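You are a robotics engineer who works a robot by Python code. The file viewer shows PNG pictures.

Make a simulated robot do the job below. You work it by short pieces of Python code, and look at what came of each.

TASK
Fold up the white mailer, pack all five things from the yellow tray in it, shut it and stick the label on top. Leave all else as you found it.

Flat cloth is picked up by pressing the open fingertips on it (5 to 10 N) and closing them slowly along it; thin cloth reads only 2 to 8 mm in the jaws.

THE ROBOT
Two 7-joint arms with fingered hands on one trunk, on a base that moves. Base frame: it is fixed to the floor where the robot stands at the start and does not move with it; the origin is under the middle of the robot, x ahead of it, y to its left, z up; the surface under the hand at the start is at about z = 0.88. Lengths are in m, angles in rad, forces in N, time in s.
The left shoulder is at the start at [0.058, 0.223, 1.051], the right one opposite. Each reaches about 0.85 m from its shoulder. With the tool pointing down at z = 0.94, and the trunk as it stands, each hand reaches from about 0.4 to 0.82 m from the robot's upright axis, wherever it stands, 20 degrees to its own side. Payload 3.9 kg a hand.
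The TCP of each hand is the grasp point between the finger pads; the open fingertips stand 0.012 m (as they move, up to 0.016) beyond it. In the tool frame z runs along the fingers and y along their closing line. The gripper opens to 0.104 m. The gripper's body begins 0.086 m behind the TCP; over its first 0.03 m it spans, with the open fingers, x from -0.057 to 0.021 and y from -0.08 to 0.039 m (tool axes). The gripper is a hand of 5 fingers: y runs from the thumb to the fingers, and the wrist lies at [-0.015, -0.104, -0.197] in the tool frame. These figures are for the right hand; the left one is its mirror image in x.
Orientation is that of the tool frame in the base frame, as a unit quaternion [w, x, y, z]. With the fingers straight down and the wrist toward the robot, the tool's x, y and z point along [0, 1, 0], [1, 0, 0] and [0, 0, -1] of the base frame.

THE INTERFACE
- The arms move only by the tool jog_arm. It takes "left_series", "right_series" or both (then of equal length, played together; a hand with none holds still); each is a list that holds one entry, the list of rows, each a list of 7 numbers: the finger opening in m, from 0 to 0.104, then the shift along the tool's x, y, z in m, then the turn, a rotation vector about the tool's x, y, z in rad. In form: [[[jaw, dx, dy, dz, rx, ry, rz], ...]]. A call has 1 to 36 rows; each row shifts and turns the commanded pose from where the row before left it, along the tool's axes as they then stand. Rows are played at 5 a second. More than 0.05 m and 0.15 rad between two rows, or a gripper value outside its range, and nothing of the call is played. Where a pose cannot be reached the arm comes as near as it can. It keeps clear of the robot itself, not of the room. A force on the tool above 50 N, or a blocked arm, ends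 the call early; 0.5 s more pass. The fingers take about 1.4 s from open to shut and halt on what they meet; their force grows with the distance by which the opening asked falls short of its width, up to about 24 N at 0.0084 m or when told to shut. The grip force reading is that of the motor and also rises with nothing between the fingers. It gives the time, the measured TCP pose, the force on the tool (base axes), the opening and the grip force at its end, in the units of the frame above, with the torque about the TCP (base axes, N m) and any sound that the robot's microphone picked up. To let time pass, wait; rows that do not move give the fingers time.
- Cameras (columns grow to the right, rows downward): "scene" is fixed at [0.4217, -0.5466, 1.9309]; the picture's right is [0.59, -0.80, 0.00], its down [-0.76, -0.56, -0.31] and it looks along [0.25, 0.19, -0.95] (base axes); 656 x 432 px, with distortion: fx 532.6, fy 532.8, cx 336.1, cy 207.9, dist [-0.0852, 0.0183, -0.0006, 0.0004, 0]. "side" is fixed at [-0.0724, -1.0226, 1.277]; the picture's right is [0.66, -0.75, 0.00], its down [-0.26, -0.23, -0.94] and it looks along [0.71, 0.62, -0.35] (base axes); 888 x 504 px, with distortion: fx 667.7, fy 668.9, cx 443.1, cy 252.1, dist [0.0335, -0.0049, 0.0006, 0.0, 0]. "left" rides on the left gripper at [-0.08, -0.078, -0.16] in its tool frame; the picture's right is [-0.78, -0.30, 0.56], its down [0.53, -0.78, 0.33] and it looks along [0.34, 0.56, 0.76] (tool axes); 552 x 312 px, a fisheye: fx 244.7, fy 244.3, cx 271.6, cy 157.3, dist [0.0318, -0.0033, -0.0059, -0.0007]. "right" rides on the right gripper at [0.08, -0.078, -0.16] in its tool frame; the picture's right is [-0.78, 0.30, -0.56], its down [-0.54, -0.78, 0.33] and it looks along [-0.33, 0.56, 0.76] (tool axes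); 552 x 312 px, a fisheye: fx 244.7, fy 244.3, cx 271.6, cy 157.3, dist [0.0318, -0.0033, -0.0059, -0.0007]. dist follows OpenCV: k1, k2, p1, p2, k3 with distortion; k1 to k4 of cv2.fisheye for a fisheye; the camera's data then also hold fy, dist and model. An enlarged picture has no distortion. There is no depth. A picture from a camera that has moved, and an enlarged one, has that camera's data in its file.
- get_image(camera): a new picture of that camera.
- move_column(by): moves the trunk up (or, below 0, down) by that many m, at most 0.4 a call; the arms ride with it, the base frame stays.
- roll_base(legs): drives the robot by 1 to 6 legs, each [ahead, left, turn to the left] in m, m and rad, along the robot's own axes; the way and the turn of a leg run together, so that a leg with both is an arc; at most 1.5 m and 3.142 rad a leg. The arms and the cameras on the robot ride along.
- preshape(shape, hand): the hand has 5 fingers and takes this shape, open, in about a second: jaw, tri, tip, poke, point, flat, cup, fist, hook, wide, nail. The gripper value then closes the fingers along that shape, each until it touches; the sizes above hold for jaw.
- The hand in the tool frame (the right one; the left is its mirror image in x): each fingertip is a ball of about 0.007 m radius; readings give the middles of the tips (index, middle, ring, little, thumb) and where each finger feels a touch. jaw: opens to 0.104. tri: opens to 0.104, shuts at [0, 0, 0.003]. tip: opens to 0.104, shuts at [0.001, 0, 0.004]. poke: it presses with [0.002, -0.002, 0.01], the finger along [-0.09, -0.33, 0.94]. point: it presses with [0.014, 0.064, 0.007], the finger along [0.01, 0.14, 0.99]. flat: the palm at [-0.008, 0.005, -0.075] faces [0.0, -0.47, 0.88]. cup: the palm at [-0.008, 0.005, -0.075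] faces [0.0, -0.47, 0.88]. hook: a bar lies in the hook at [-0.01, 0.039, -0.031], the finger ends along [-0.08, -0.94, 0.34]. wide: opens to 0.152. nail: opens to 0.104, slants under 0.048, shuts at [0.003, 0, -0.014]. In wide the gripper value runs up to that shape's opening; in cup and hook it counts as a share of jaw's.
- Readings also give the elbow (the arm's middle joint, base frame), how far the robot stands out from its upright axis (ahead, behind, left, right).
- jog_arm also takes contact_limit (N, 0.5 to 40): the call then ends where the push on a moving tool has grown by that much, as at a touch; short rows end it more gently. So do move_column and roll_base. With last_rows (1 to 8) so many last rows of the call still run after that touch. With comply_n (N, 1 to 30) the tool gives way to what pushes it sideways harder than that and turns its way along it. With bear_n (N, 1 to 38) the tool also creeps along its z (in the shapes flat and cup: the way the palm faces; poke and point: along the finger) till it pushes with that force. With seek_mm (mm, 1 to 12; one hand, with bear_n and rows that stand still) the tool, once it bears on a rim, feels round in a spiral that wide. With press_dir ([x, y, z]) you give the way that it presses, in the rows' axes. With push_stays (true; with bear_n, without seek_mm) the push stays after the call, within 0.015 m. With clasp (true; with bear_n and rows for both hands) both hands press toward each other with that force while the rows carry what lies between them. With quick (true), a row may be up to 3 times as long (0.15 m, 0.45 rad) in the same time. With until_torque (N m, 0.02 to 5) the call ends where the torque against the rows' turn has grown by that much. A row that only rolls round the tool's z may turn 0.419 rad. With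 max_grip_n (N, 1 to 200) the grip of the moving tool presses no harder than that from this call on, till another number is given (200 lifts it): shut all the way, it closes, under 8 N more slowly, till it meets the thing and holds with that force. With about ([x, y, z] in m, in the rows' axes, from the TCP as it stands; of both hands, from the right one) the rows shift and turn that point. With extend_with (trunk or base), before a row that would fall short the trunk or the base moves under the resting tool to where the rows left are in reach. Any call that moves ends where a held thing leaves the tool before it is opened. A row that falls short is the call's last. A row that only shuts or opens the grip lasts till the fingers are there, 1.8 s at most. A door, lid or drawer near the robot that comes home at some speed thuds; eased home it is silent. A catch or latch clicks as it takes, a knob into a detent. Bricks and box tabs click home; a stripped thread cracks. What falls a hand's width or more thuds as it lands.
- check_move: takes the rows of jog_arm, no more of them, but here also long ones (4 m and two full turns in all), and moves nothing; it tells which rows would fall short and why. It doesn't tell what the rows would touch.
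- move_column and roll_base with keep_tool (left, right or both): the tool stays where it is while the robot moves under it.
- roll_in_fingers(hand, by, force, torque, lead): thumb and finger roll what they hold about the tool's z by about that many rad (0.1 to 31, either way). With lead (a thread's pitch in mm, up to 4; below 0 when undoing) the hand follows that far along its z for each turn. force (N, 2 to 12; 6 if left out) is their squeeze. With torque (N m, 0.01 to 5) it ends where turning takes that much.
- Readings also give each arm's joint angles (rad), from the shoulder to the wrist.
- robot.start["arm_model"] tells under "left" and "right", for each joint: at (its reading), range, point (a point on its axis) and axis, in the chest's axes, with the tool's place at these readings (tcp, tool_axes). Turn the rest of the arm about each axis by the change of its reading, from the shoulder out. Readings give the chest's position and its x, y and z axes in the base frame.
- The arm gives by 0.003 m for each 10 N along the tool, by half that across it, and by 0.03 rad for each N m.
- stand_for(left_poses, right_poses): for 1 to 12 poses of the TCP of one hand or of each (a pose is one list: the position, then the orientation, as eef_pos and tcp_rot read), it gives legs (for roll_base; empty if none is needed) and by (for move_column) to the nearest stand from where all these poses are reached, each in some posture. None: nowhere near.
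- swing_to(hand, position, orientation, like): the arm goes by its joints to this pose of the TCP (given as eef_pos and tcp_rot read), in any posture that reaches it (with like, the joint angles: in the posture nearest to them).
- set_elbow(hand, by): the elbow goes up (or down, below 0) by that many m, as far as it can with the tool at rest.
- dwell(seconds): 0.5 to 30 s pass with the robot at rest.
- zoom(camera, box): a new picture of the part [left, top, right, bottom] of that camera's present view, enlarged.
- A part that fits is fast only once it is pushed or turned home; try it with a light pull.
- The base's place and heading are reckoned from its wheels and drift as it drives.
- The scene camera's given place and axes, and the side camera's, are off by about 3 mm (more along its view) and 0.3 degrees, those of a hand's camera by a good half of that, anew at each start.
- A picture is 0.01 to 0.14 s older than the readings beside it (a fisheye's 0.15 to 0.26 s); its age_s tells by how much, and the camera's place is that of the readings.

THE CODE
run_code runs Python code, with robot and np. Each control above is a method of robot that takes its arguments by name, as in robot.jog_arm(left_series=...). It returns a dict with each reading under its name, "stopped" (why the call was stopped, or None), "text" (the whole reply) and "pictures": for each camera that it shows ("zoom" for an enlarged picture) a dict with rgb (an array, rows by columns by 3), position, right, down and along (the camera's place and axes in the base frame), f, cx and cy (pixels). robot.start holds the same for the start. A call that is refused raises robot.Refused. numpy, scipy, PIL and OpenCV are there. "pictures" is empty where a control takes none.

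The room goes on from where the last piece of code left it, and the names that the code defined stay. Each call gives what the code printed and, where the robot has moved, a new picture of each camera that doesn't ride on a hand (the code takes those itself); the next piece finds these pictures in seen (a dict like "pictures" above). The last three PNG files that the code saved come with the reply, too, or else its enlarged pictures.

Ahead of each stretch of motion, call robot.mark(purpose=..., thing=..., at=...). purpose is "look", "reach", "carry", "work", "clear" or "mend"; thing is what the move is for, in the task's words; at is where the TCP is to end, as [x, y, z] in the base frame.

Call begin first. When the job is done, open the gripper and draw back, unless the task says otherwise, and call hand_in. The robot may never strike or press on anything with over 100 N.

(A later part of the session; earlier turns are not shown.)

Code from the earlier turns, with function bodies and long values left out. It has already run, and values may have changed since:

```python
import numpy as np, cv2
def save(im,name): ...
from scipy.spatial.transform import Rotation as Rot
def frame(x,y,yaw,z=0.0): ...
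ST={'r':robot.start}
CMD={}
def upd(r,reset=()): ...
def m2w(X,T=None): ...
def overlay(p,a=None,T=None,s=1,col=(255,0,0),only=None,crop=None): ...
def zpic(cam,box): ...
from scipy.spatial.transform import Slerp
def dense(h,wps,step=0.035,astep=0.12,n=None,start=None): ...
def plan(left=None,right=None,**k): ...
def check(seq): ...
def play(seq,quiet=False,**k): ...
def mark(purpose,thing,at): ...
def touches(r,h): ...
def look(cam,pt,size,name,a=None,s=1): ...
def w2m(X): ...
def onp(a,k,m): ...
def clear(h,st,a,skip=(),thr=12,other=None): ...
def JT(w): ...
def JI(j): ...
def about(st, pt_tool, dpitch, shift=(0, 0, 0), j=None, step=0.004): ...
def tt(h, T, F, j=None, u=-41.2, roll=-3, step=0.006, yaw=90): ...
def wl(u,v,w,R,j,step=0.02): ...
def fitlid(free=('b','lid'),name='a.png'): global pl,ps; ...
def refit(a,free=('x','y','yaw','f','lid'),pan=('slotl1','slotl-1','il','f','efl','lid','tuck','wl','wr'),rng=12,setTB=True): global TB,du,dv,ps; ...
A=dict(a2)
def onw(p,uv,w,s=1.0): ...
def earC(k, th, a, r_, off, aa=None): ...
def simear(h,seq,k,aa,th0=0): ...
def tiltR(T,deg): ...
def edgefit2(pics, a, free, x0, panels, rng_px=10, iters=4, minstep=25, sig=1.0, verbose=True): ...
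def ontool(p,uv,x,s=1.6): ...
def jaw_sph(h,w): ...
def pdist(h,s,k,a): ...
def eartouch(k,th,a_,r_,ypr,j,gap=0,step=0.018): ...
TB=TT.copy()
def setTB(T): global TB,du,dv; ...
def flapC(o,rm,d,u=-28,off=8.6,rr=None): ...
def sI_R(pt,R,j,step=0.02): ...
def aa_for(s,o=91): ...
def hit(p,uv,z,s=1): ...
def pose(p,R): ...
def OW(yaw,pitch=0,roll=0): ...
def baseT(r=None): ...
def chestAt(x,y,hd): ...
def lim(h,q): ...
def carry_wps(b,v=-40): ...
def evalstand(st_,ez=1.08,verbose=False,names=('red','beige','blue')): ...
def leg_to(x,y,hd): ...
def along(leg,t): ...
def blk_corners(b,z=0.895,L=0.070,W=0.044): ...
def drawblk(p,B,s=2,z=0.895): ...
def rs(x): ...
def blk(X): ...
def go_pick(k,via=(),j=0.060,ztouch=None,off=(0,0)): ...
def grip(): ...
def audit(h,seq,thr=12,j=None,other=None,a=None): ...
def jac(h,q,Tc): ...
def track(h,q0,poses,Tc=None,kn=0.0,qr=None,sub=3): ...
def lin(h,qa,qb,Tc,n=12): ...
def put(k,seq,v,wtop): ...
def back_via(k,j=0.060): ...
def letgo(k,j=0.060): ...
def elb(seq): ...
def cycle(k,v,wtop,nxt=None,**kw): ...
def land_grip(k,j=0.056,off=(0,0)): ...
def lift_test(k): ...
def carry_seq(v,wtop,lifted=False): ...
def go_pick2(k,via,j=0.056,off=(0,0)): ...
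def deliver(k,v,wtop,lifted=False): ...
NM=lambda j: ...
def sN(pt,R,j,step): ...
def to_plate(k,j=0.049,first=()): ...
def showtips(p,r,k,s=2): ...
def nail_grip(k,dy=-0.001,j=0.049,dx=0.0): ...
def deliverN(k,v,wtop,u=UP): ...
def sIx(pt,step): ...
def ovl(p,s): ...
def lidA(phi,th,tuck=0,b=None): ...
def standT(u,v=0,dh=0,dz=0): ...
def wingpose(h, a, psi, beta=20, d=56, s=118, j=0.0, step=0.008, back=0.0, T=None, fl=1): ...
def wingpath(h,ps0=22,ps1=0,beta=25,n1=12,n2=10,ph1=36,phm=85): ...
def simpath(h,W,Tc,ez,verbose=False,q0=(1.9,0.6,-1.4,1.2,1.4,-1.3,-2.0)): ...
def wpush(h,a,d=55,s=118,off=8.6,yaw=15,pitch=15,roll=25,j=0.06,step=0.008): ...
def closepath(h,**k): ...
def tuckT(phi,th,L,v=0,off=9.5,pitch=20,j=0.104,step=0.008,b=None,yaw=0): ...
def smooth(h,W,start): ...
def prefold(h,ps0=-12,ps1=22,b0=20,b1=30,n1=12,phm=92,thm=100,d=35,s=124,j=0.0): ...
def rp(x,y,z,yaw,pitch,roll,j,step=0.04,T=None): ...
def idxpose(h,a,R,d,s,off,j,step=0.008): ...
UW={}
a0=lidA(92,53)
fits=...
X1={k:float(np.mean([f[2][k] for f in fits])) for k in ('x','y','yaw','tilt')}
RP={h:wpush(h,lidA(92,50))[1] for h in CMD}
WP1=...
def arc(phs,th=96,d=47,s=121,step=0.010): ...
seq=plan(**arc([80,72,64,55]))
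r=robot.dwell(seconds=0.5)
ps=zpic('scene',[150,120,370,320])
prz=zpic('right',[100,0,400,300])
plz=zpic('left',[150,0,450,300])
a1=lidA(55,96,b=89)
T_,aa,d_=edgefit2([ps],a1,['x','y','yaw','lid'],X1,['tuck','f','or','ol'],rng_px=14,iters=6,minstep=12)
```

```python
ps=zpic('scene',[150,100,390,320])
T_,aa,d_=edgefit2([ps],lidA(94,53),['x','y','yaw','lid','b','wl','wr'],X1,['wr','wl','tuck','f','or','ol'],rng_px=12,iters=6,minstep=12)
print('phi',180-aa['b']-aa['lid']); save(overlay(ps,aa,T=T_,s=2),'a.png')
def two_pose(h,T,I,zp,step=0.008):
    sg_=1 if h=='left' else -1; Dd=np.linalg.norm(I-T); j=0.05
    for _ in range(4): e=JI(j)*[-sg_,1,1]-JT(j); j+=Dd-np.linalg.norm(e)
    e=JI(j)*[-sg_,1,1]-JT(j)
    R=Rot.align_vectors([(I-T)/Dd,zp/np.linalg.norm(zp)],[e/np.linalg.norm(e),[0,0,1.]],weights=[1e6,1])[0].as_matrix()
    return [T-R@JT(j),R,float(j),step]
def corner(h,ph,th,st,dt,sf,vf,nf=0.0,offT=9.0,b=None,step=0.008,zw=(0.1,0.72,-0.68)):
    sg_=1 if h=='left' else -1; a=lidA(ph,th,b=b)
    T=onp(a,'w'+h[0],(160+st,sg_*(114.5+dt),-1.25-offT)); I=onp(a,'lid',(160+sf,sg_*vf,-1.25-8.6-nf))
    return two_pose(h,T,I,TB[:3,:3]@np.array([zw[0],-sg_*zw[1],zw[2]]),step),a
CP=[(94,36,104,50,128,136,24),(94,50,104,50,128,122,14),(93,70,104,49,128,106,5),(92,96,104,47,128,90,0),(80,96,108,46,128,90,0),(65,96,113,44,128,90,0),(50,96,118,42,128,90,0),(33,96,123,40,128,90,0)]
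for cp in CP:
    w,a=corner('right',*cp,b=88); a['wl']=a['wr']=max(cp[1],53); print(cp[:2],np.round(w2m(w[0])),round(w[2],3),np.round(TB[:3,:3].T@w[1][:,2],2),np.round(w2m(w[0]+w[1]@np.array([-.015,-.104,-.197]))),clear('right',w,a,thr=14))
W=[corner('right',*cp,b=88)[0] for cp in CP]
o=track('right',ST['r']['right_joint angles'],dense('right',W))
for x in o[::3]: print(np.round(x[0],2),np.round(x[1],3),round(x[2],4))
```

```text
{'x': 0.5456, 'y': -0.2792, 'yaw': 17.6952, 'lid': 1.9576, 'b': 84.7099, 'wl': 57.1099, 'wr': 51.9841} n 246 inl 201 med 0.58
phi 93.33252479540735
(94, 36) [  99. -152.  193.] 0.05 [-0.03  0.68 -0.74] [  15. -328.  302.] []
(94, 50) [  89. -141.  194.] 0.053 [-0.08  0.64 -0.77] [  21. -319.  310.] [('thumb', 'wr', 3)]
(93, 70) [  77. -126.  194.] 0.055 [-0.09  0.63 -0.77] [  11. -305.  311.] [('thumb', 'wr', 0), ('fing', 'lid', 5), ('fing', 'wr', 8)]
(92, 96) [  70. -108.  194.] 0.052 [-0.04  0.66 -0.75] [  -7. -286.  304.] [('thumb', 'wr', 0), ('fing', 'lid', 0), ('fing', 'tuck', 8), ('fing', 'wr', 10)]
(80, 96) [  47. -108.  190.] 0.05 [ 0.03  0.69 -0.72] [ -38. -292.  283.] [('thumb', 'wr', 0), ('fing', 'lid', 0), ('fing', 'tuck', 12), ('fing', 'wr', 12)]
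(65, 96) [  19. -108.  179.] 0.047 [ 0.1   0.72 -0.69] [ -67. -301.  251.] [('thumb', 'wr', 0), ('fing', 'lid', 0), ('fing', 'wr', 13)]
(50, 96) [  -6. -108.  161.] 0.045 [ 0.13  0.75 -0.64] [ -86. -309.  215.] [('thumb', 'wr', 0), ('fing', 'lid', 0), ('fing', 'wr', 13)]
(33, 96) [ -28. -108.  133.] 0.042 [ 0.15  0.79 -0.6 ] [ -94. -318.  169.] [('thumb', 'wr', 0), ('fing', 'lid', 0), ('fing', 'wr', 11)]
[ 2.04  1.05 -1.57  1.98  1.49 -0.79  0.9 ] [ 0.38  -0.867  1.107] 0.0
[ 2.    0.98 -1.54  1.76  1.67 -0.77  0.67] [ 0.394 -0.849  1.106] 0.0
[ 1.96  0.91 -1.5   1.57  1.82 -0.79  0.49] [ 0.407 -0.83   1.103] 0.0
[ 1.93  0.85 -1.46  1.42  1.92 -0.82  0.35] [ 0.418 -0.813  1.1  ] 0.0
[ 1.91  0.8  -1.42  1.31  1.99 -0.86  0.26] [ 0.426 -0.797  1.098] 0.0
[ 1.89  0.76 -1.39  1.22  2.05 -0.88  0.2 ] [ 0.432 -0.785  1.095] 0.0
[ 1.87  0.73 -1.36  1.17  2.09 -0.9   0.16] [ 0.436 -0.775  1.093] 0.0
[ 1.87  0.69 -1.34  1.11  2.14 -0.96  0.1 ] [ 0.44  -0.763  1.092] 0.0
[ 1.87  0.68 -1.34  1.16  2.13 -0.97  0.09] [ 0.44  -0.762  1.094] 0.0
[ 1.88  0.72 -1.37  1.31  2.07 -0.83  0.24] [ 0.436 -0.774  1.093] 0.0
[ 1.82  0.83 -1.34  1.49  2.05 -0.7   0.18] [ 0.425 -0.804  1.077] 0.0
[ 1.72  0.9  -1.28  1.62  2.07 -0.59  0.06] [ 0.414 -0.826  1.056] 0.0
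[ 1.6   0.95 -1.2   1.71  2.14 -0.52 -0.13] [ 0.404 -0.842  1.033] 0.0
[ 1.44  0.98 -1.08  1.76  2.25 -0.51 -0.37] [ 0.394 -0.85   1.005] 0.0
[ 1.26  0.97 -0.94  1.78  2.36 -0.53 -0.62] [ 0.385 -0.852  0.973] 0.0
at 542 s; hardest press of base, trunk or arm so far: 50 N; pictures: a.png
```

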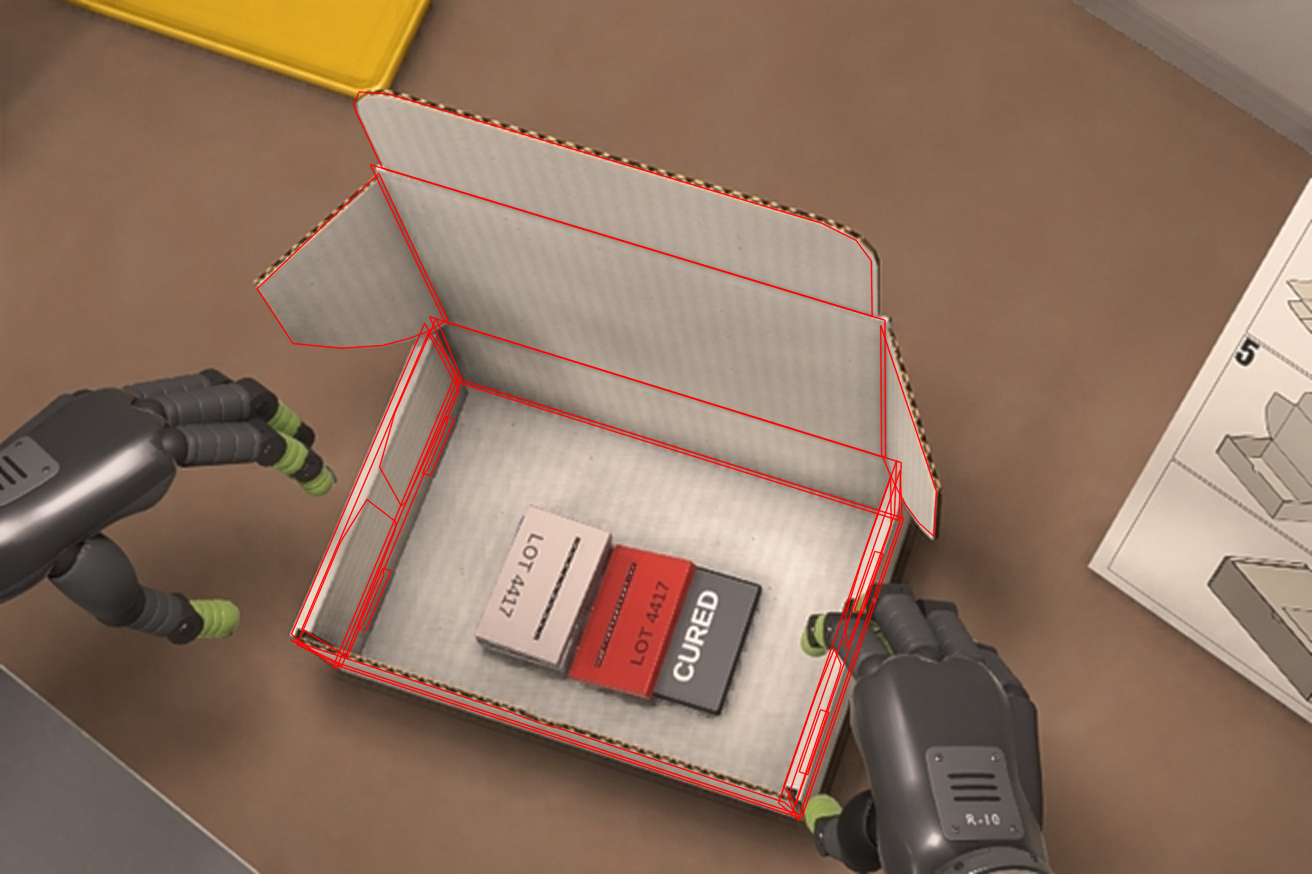

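```python
A['b']=85.5; a0=lidA(93.3,54)
Wc={}
for h in CMD:
    sg_=1 if h=='left' else -1; w0=corner(h,*CP[0],b=85.5,step=0.02)[0]; sl_=Slerp([0,1],Rot.from_matrix([CMD[h][1],w0[1]]))
    Wc[h]=[wl(-35,sg_*185,160,sl_(0.25).as_matrix(),0.056,0.035),wl(35,sg_*205,185,sl_(0.6).as_matrix(),0.052,0.035),wl(90,sg_*180,193,sl_(0.92).as_matrix(),0.05,0.03),w0]
s1=plan(**Wc); au={h:audit(h,s1,thr=22,a=a0) for h in s1}; print(au)
Wd={h:[corner(h,*cp,b=86,step=0.007)[0] for cp in CP[1:4]] for h in CMD}
c=check(plan(**{h:Wc[h]+[w[:3]+[0.03] for w in Wd[h]] for h in CMD}))
if 'every row' in c['text'] and all(v[0]>6 for h in au for v in au[h].values()):
    mark('mend','wings of the mailer lid',Wd['right'][-1][0])
    r=robot.set_elbow(hand='right',by=0.05); upd(r)
    r=play(s1,quiet=True); print(r['stopped'],touches(r,'left'),touches(r,'right'))
    r=play(plan(**Wd)); r=robot.dwell(seconds=0.5); upd(r); print(touches(r,'left'),touches(r,'right'),r['left_mean force'],r['right_mean force'],r['left_elbow'],r['right_elbow'])
    ps=zpic('scene',[150,100,390,320]); prz=zpic('right',[100,0,400,300]); plz=zpic('left',[150,0,450,300]); a1=lidA(92,96,b=86)
    save(overlay(ps,a1,s=2),'a.png'); save(overlay(prz,a1,s=2),'b.png'); save(overlay(plz,a1,s=2),'c.png')
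```

```text
{'left': {('thumb', 'wl'): (16, 7)}, 'right': {('fing', 'wr'): (16, 2), ('thumb', 'wr'): (16, 7)}}
10 rows; every row is in reach
left fingertips at the last pose, as now bent (base frame): [[0.618, -0.166, 1.088], [0.622, -0.153, 1.078], [0.626, -0.137, 1.071], [0.629, -0.119, 1.072], [0.547, -0.155, 1.064]]
right fingertips at the last pose, as now bent (base frame): [[0.673, -0.334, 1.088], [0.684, -0.343, 1.078], [0.695, -0.353, 1.071], [0.709, -0.367, 1.071], [0.623, -0.384, 1.065]]
None {} {}
t 547.7 stopped None
  | left joints allow a turn about the tool's z of: [1.047, -1.92]
  | right joints allow a turn about the tool's z of: [1.92, -1.047]
  | hardest press of base, trunk or arm so far: 50 N
  | stops so far: 1
left uvz [  71.1  110.3 1078. ] F [ 0.5  2.1 -0.6] w 0.0527 gf 0.1 jaw q [ 1.98  0.76 -1.53  1.29  2.23 -0.81  0.14] cmd-meas [ 1.9 -2.2 -2.1] 0.2
    idx [  98.2   92.5 1087.8] mid [ 105.5  103.1 1077.6] thumb [  40.8  122.  1065.1] {'left_touch': [None, None, None, None, [-0.0027, -0.0318, 0.007]]}
right uvz [  74.  -109.1 1076.2] F [-0.2 -1.9  0.7] w 0.0524 gf 0.0 jaw q [ 2.06  0.72 -1.67  1.3   2.32 -0.73  0.13] cmd-meas [-1.   1.1 -0.3] 0.3
    idx [ 101.2  -90.  1085.4] mid [ 107.9 -100.9 1075.6] thumb [  42.7 -120.3 1064.5] {'right_touch': [None, None, None, None, [0.0023, -0.0326, 0.0075]]}
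{'th': [42.1, 113.3, 183.8]} {'th': [43.0, -113.3, 181.2]} [-0.34, 1.7, -0.29] [1.04, -2.06, -0.32] [0.1601, 0.0387, 1.1121] [0.4281, -0.7763, 1.1277]
at 549 s; hardest press of base, trunk or arm so far: 50 N; pictures: scene, side, a.png, b.png, c.png
```

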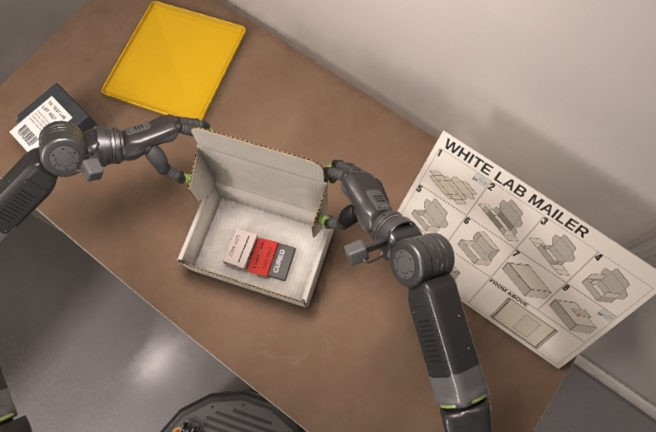

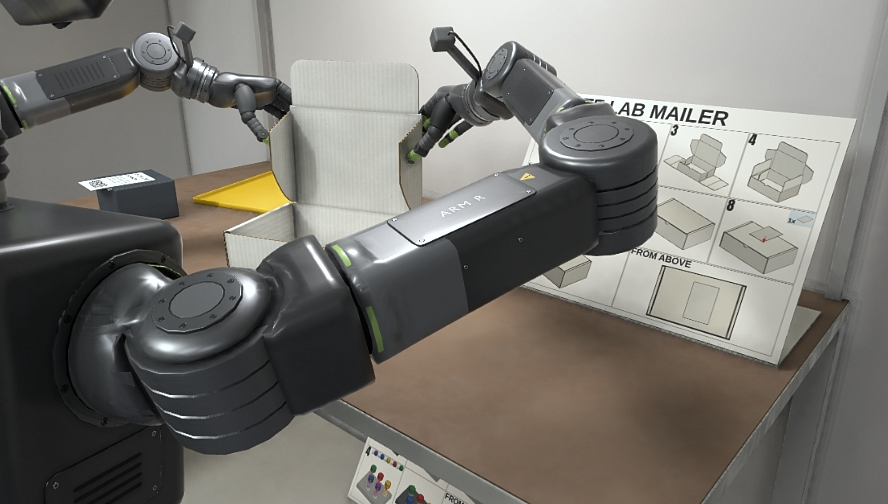

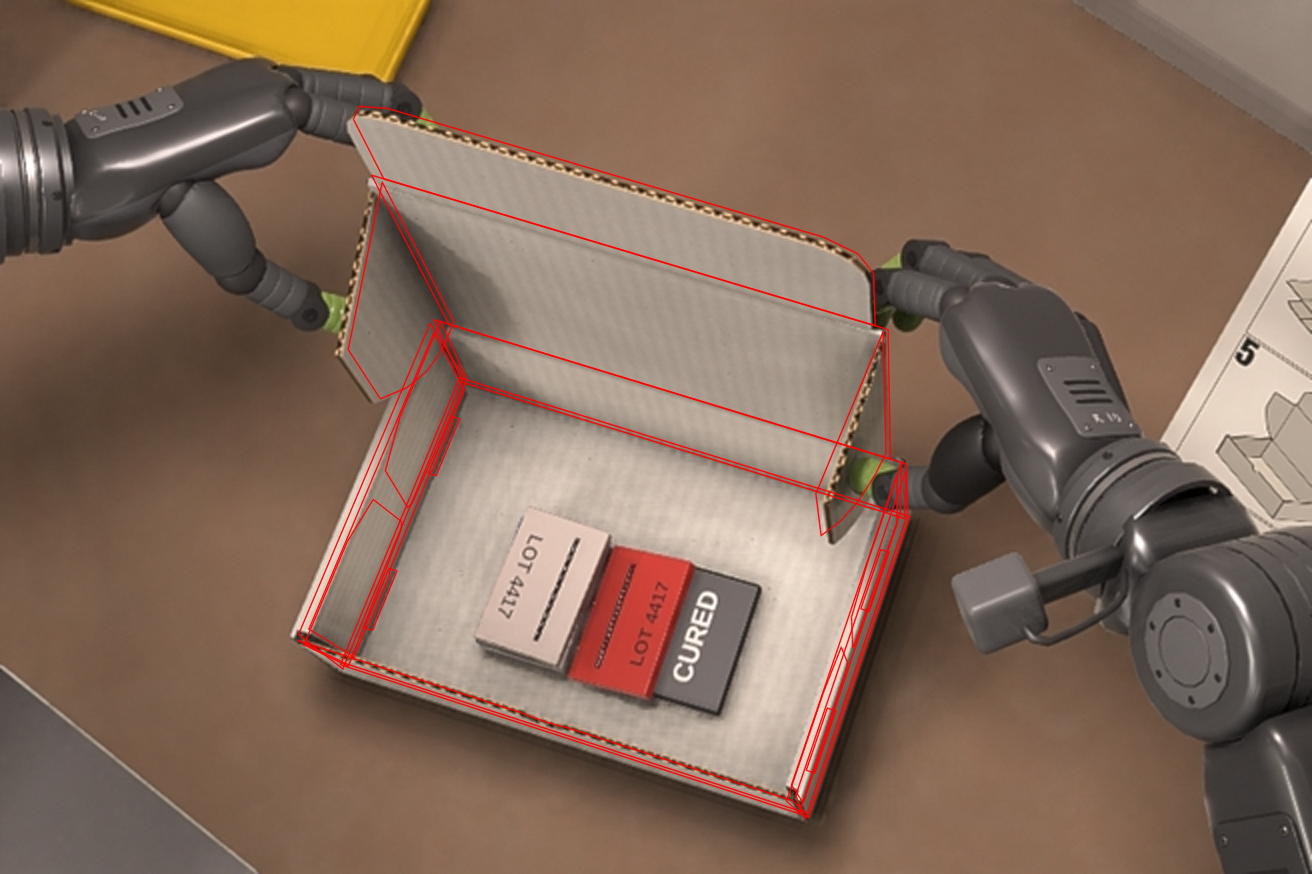

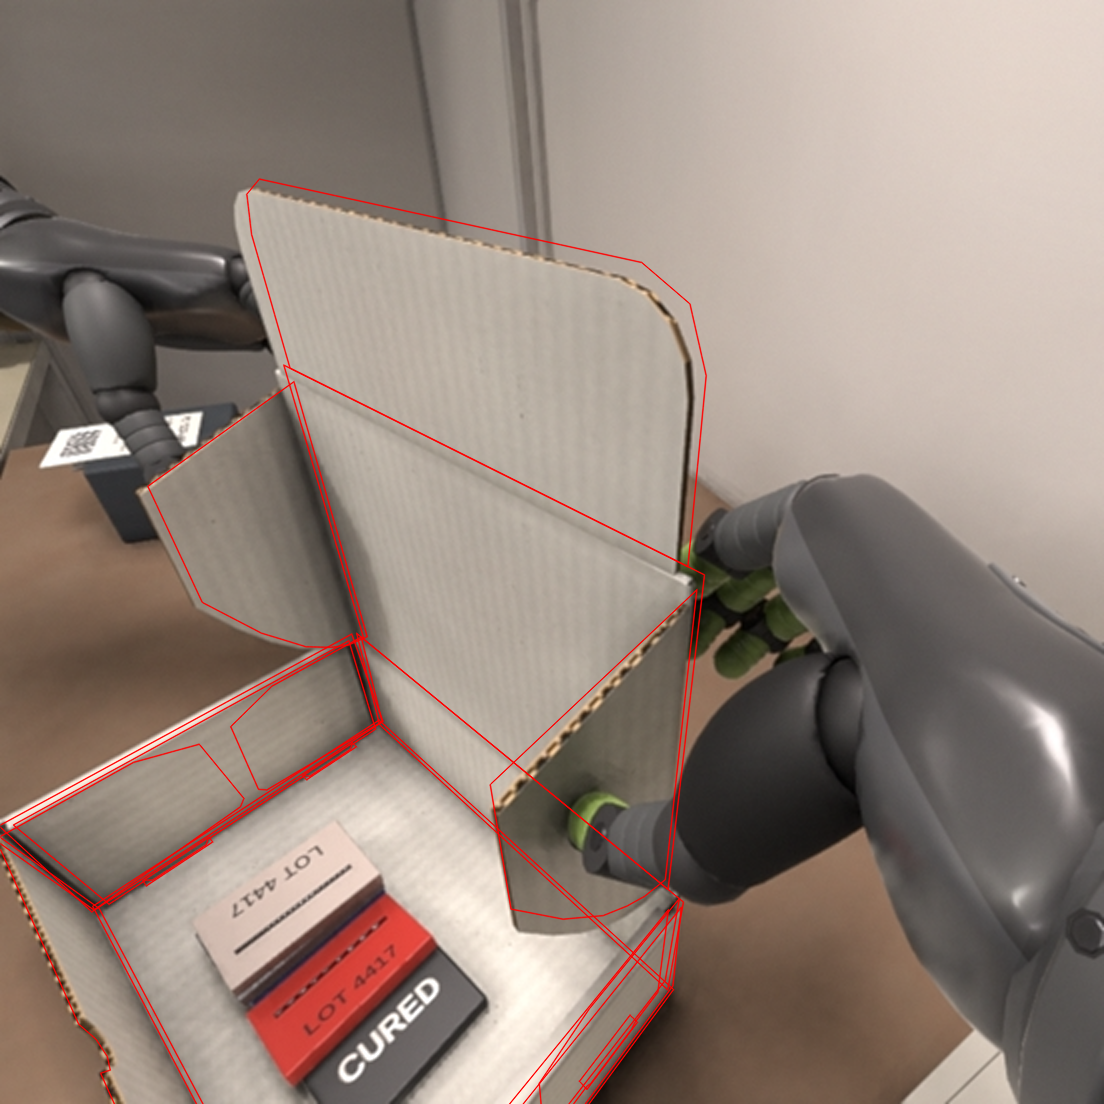

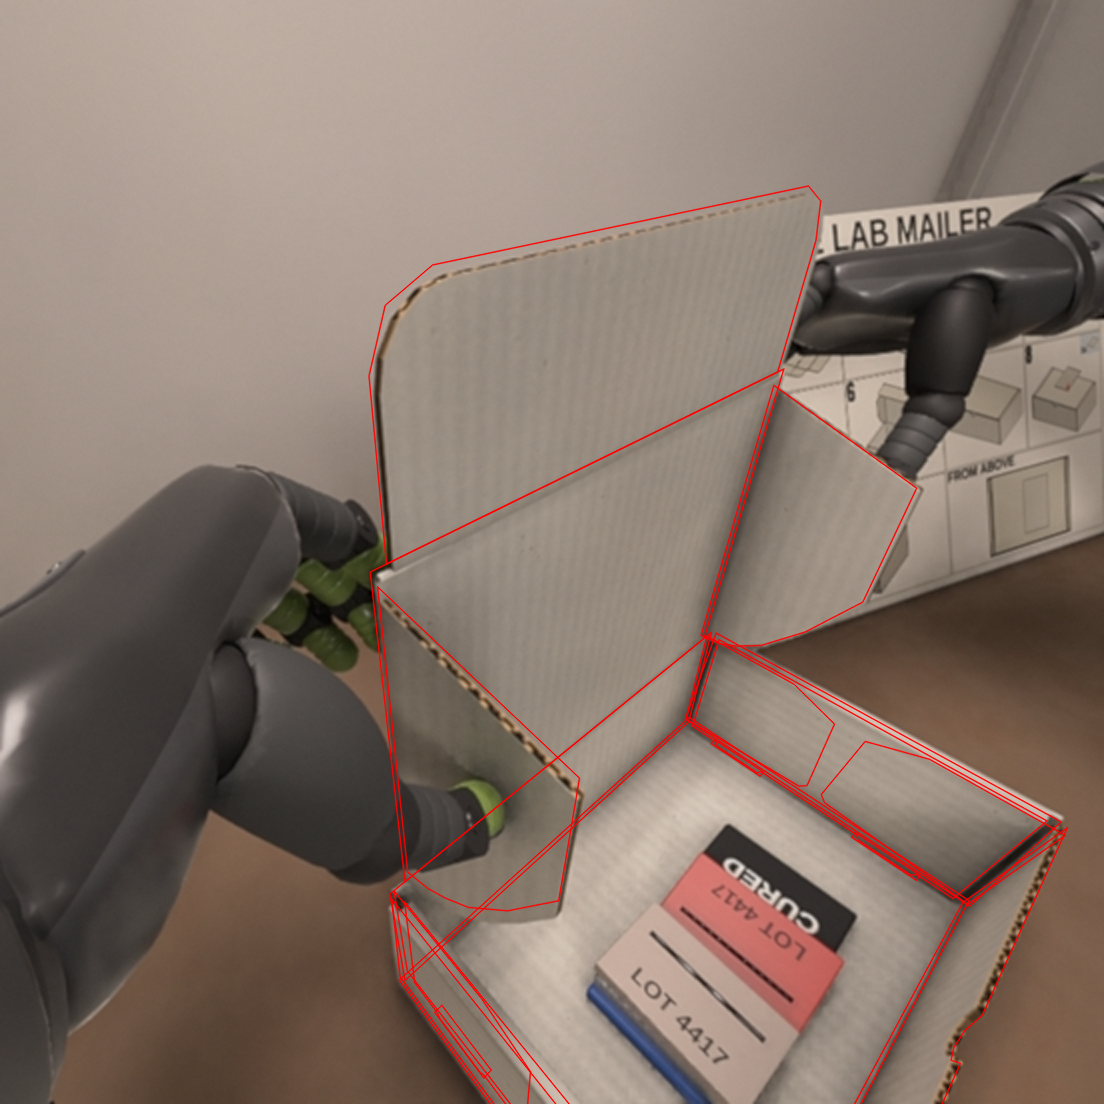

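```python
def cpar(ph,th=98): 
    x=[33,50,65,80,92]; return (ph,th,np.interp(ph,x,[123,118,113,108,104]),np.interp(ph,x,[40,42,44,46,47]),128,89,0)
def cseq(phs,th=98,step=0.008): return plan(**{h:[corner(h,*cpar(ph,th),b=np.interp(ph,[70,92],[89,86]),step=step)[0] for ph in phs] for h in CMD})
def views(a,box=[150,110,390,320]):
    global ps,prz,plz
    ps=zpic('scene',box); prz=zpic('right',[100,0,400,300]); plz=zpic('left',[150,0,450,300])
    save(overlay(ps,a,s=2),'a.png'); save(overlay(prz,a,s=2),'b.png'); save(overlay(plz,a,s=2),'c.png')
seq=cseq([85,78,70,62]); c=check(seq)
mark('work','lid of the white mailer',seq['right'][-1][0])
r=play(seq); r=robot.dwell(seconds=0.5); upd(r); print(touches(r,'left'),touches(r,'right'),r['left_mean force'],r['right_mean force'],r['left_elbow'],r['right_elbow'])
views(lidA(62,95,b=89))
```

```text
9 rows; every row is in reach
left fingertips at the last pose, as now bent (base frame): [[0.551, -0.188, 1.078], [0.559, -0.175, 1.07], [0.566, -0.161, 1.065], [0.571, -0.142, 1.068], [0.499, -0.172, 1.038]]
right fingertips at the last pose, as now bent (base frame): [[0.605, -0.355, 1.078], [0.619, -0.361, 1.069], [0.633, -0.368, 1.065], [0.649, -0.38, 1.066], [0.573, -0.399, 1.038]]
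t 552.1 stopped None
  | left joints allow a turn about the tool's z of: [1.92, -3.316]
  | right joints allow a turn about the tool's z of: [3.316, -1.92]
  | hardest press of base, trunk or arm so far: 50 N
  | stops so far: 1
left uvz [  11.1  109.4 1058.7] F [0.7 1.2 1.5] w 0.0466 gf 0.0 jaw q [ 1.79  1.   -1.4   1.68  2.28 -0.52 -0.14] cmd-meas [ 1.  -2.6 -0.6] 0.2
    idx [  28.9   90.7 1077. ] mid [  40.2  100.8 1067.7] thumb [ -11.4  120.3 1038.4] {'left_touch': [[-0.0101, 0.026, 0.0045], None, None, None, [-0.0026, -0.0296, 0.0085]]}
right uvz [  11.7 -109.3 1059. ] F [ 0.7 -0.8  0.4] w 0.0477 gf 0.0 jaw q [ 1.89  0.96 -1.54  1.7   2.32 -0.43 -0.14] cmd-meas [ 0.3  2.5 -0.9] 0.1
    idx [  31.2  -90.6 1077.3] mid [  42.2 -101.  1068.1] thumb [ -10.5 -120.7 1039.4] {'right_touch': [[0.0089, 0.0259, 0.0048], None, None, None, [0.0031, -0.0304, 0.0078]]}
{'idx': [24.8, 89.4, 192.8], 'th': [-12.3, 112.1, 159.2]} {'idx': [24.1, -90.4, 191.3], 'th': [-10.3, -113.5, 156.2]} [0.78, 2.07, 0.26] [0.71, -1.1, 0.42] [0.0979, 0.0698, 1.0639] [0.4027, -0.8472, 1.0797]
at 553 s; hardest press of base, trunk or arm so far: 50 N; pictures: scene, side, a.png, b.png, c.png
```

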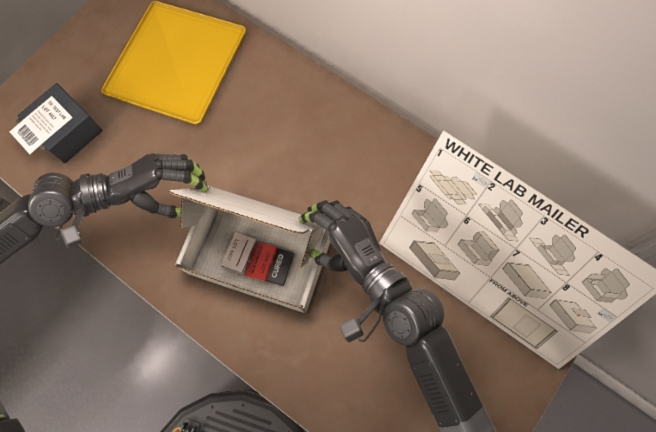

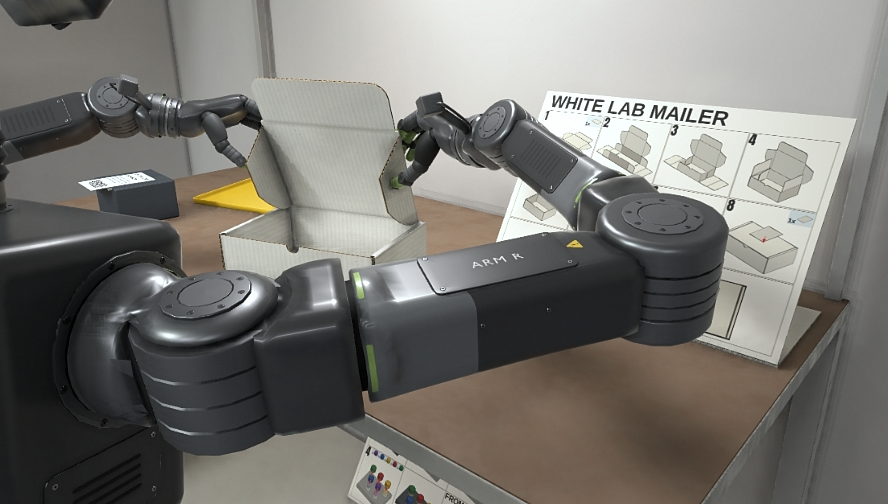

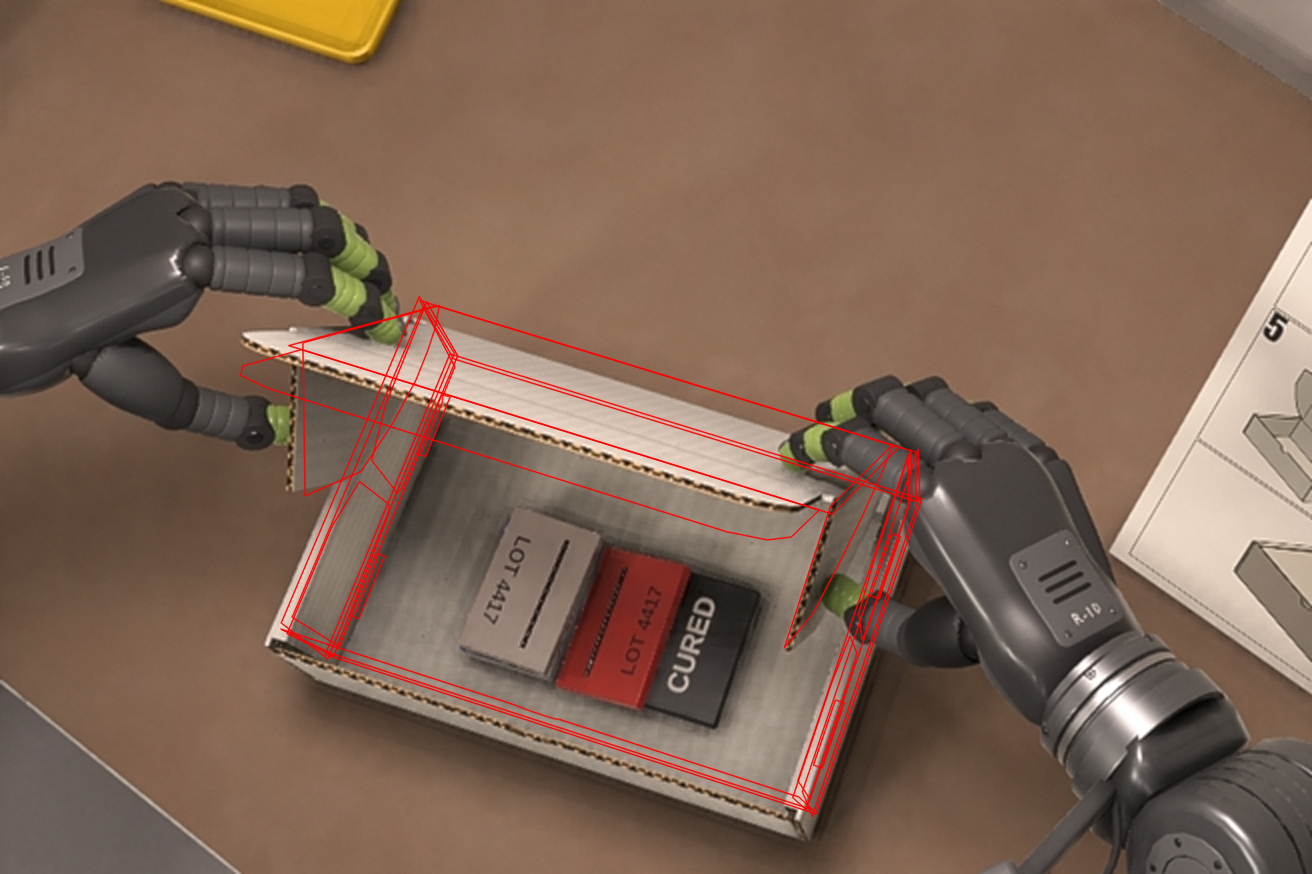

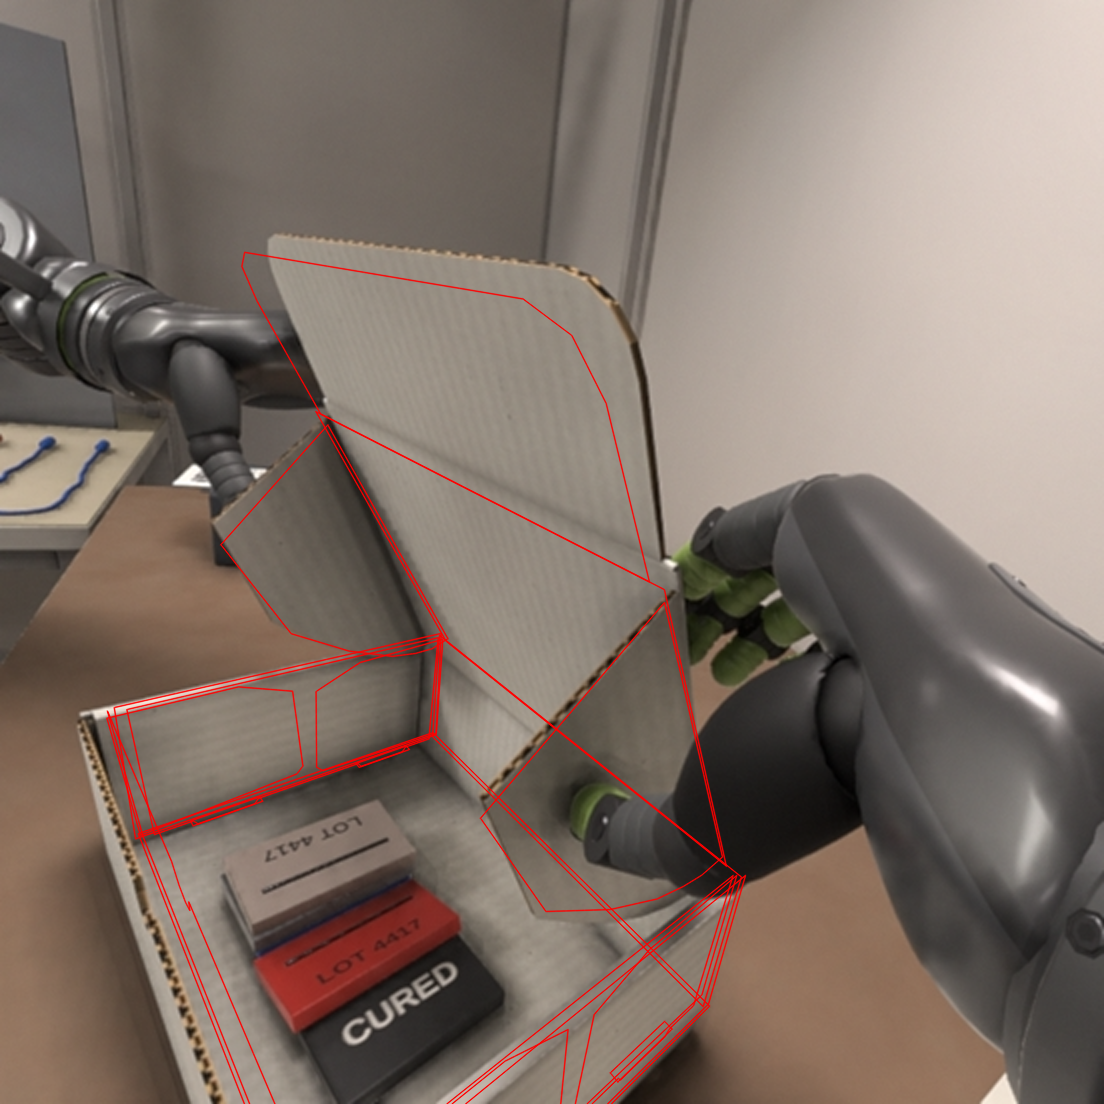

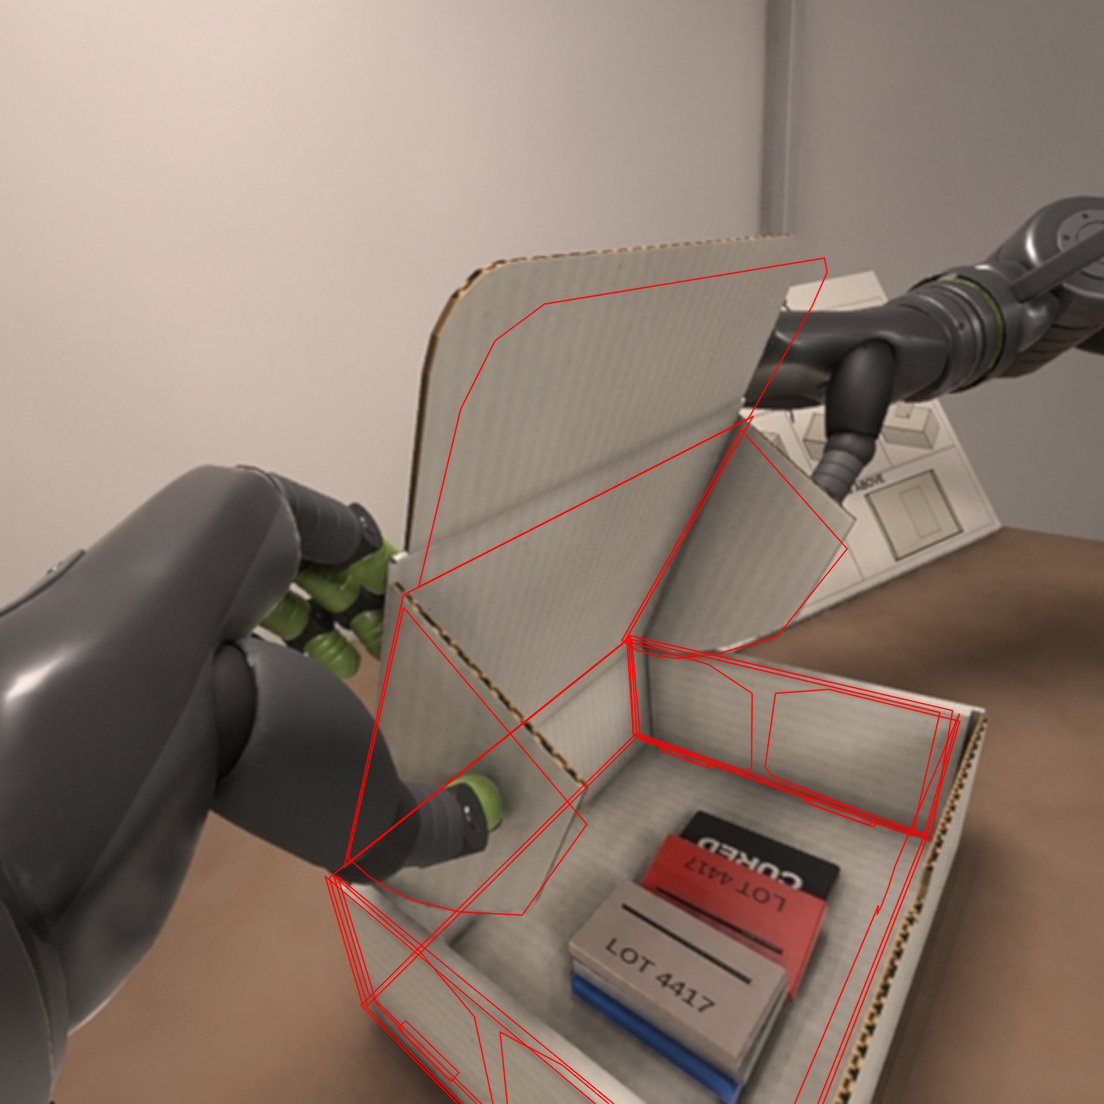

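```python
X0=dict(X1); X0['x']-=0.012*0.95; X0['y']-=0.012*0.31
T_,aa,d_=edgefit2([ps,prz,plz],lidA(68,93,b=89),['x','y','yaw','lid','b','f','wl','wr'],X0,['wr','wl','tuck','f','or','ol'],rng_px=12,iters=6,minstep=12)
print('phi',180-aa['b']-aa['lid'])
pts_=[m2w(np.array([75,s*118,80]),T_) for s in (1,-1)]
p1=look('right',pts_[0],30,'x1.png'); p2=look('left',pts_[1],30,'x2.png'); p3=look('left',m2w(np.array([55,118,85]),T_),45,'x3.png'); p4=look('right',m2w(np.array([55,-118,85]),T_),45,'x4.png')
save(np.vstack([np.hstack([p1['rgb'],p2['rgb']]),np.hstack([p3['rgb'],p4['rgb']])]),'b.png')
save(overlay(ps,aa,T=T_,s=2),'a.png'); p5=zpic('side',[200,60,450,280]); save(overlay(p5,aa,T=T_,s=1.5),'c.png')
```

```text
{'x': 0.5343, 'y': -0.2831, 'yaw': 18.0245, 'lid': 28.8294, 'b': 84.1005, 'f': 87.2965, 'wl': 99.8586, 'wr': 80.809} n 411 inl 325 med 0.56
phi 67.07011084977529
at 553 s; hardest press of base, trunk or arm so far: 50 N; pictures: b.png, a.png, c.png
```

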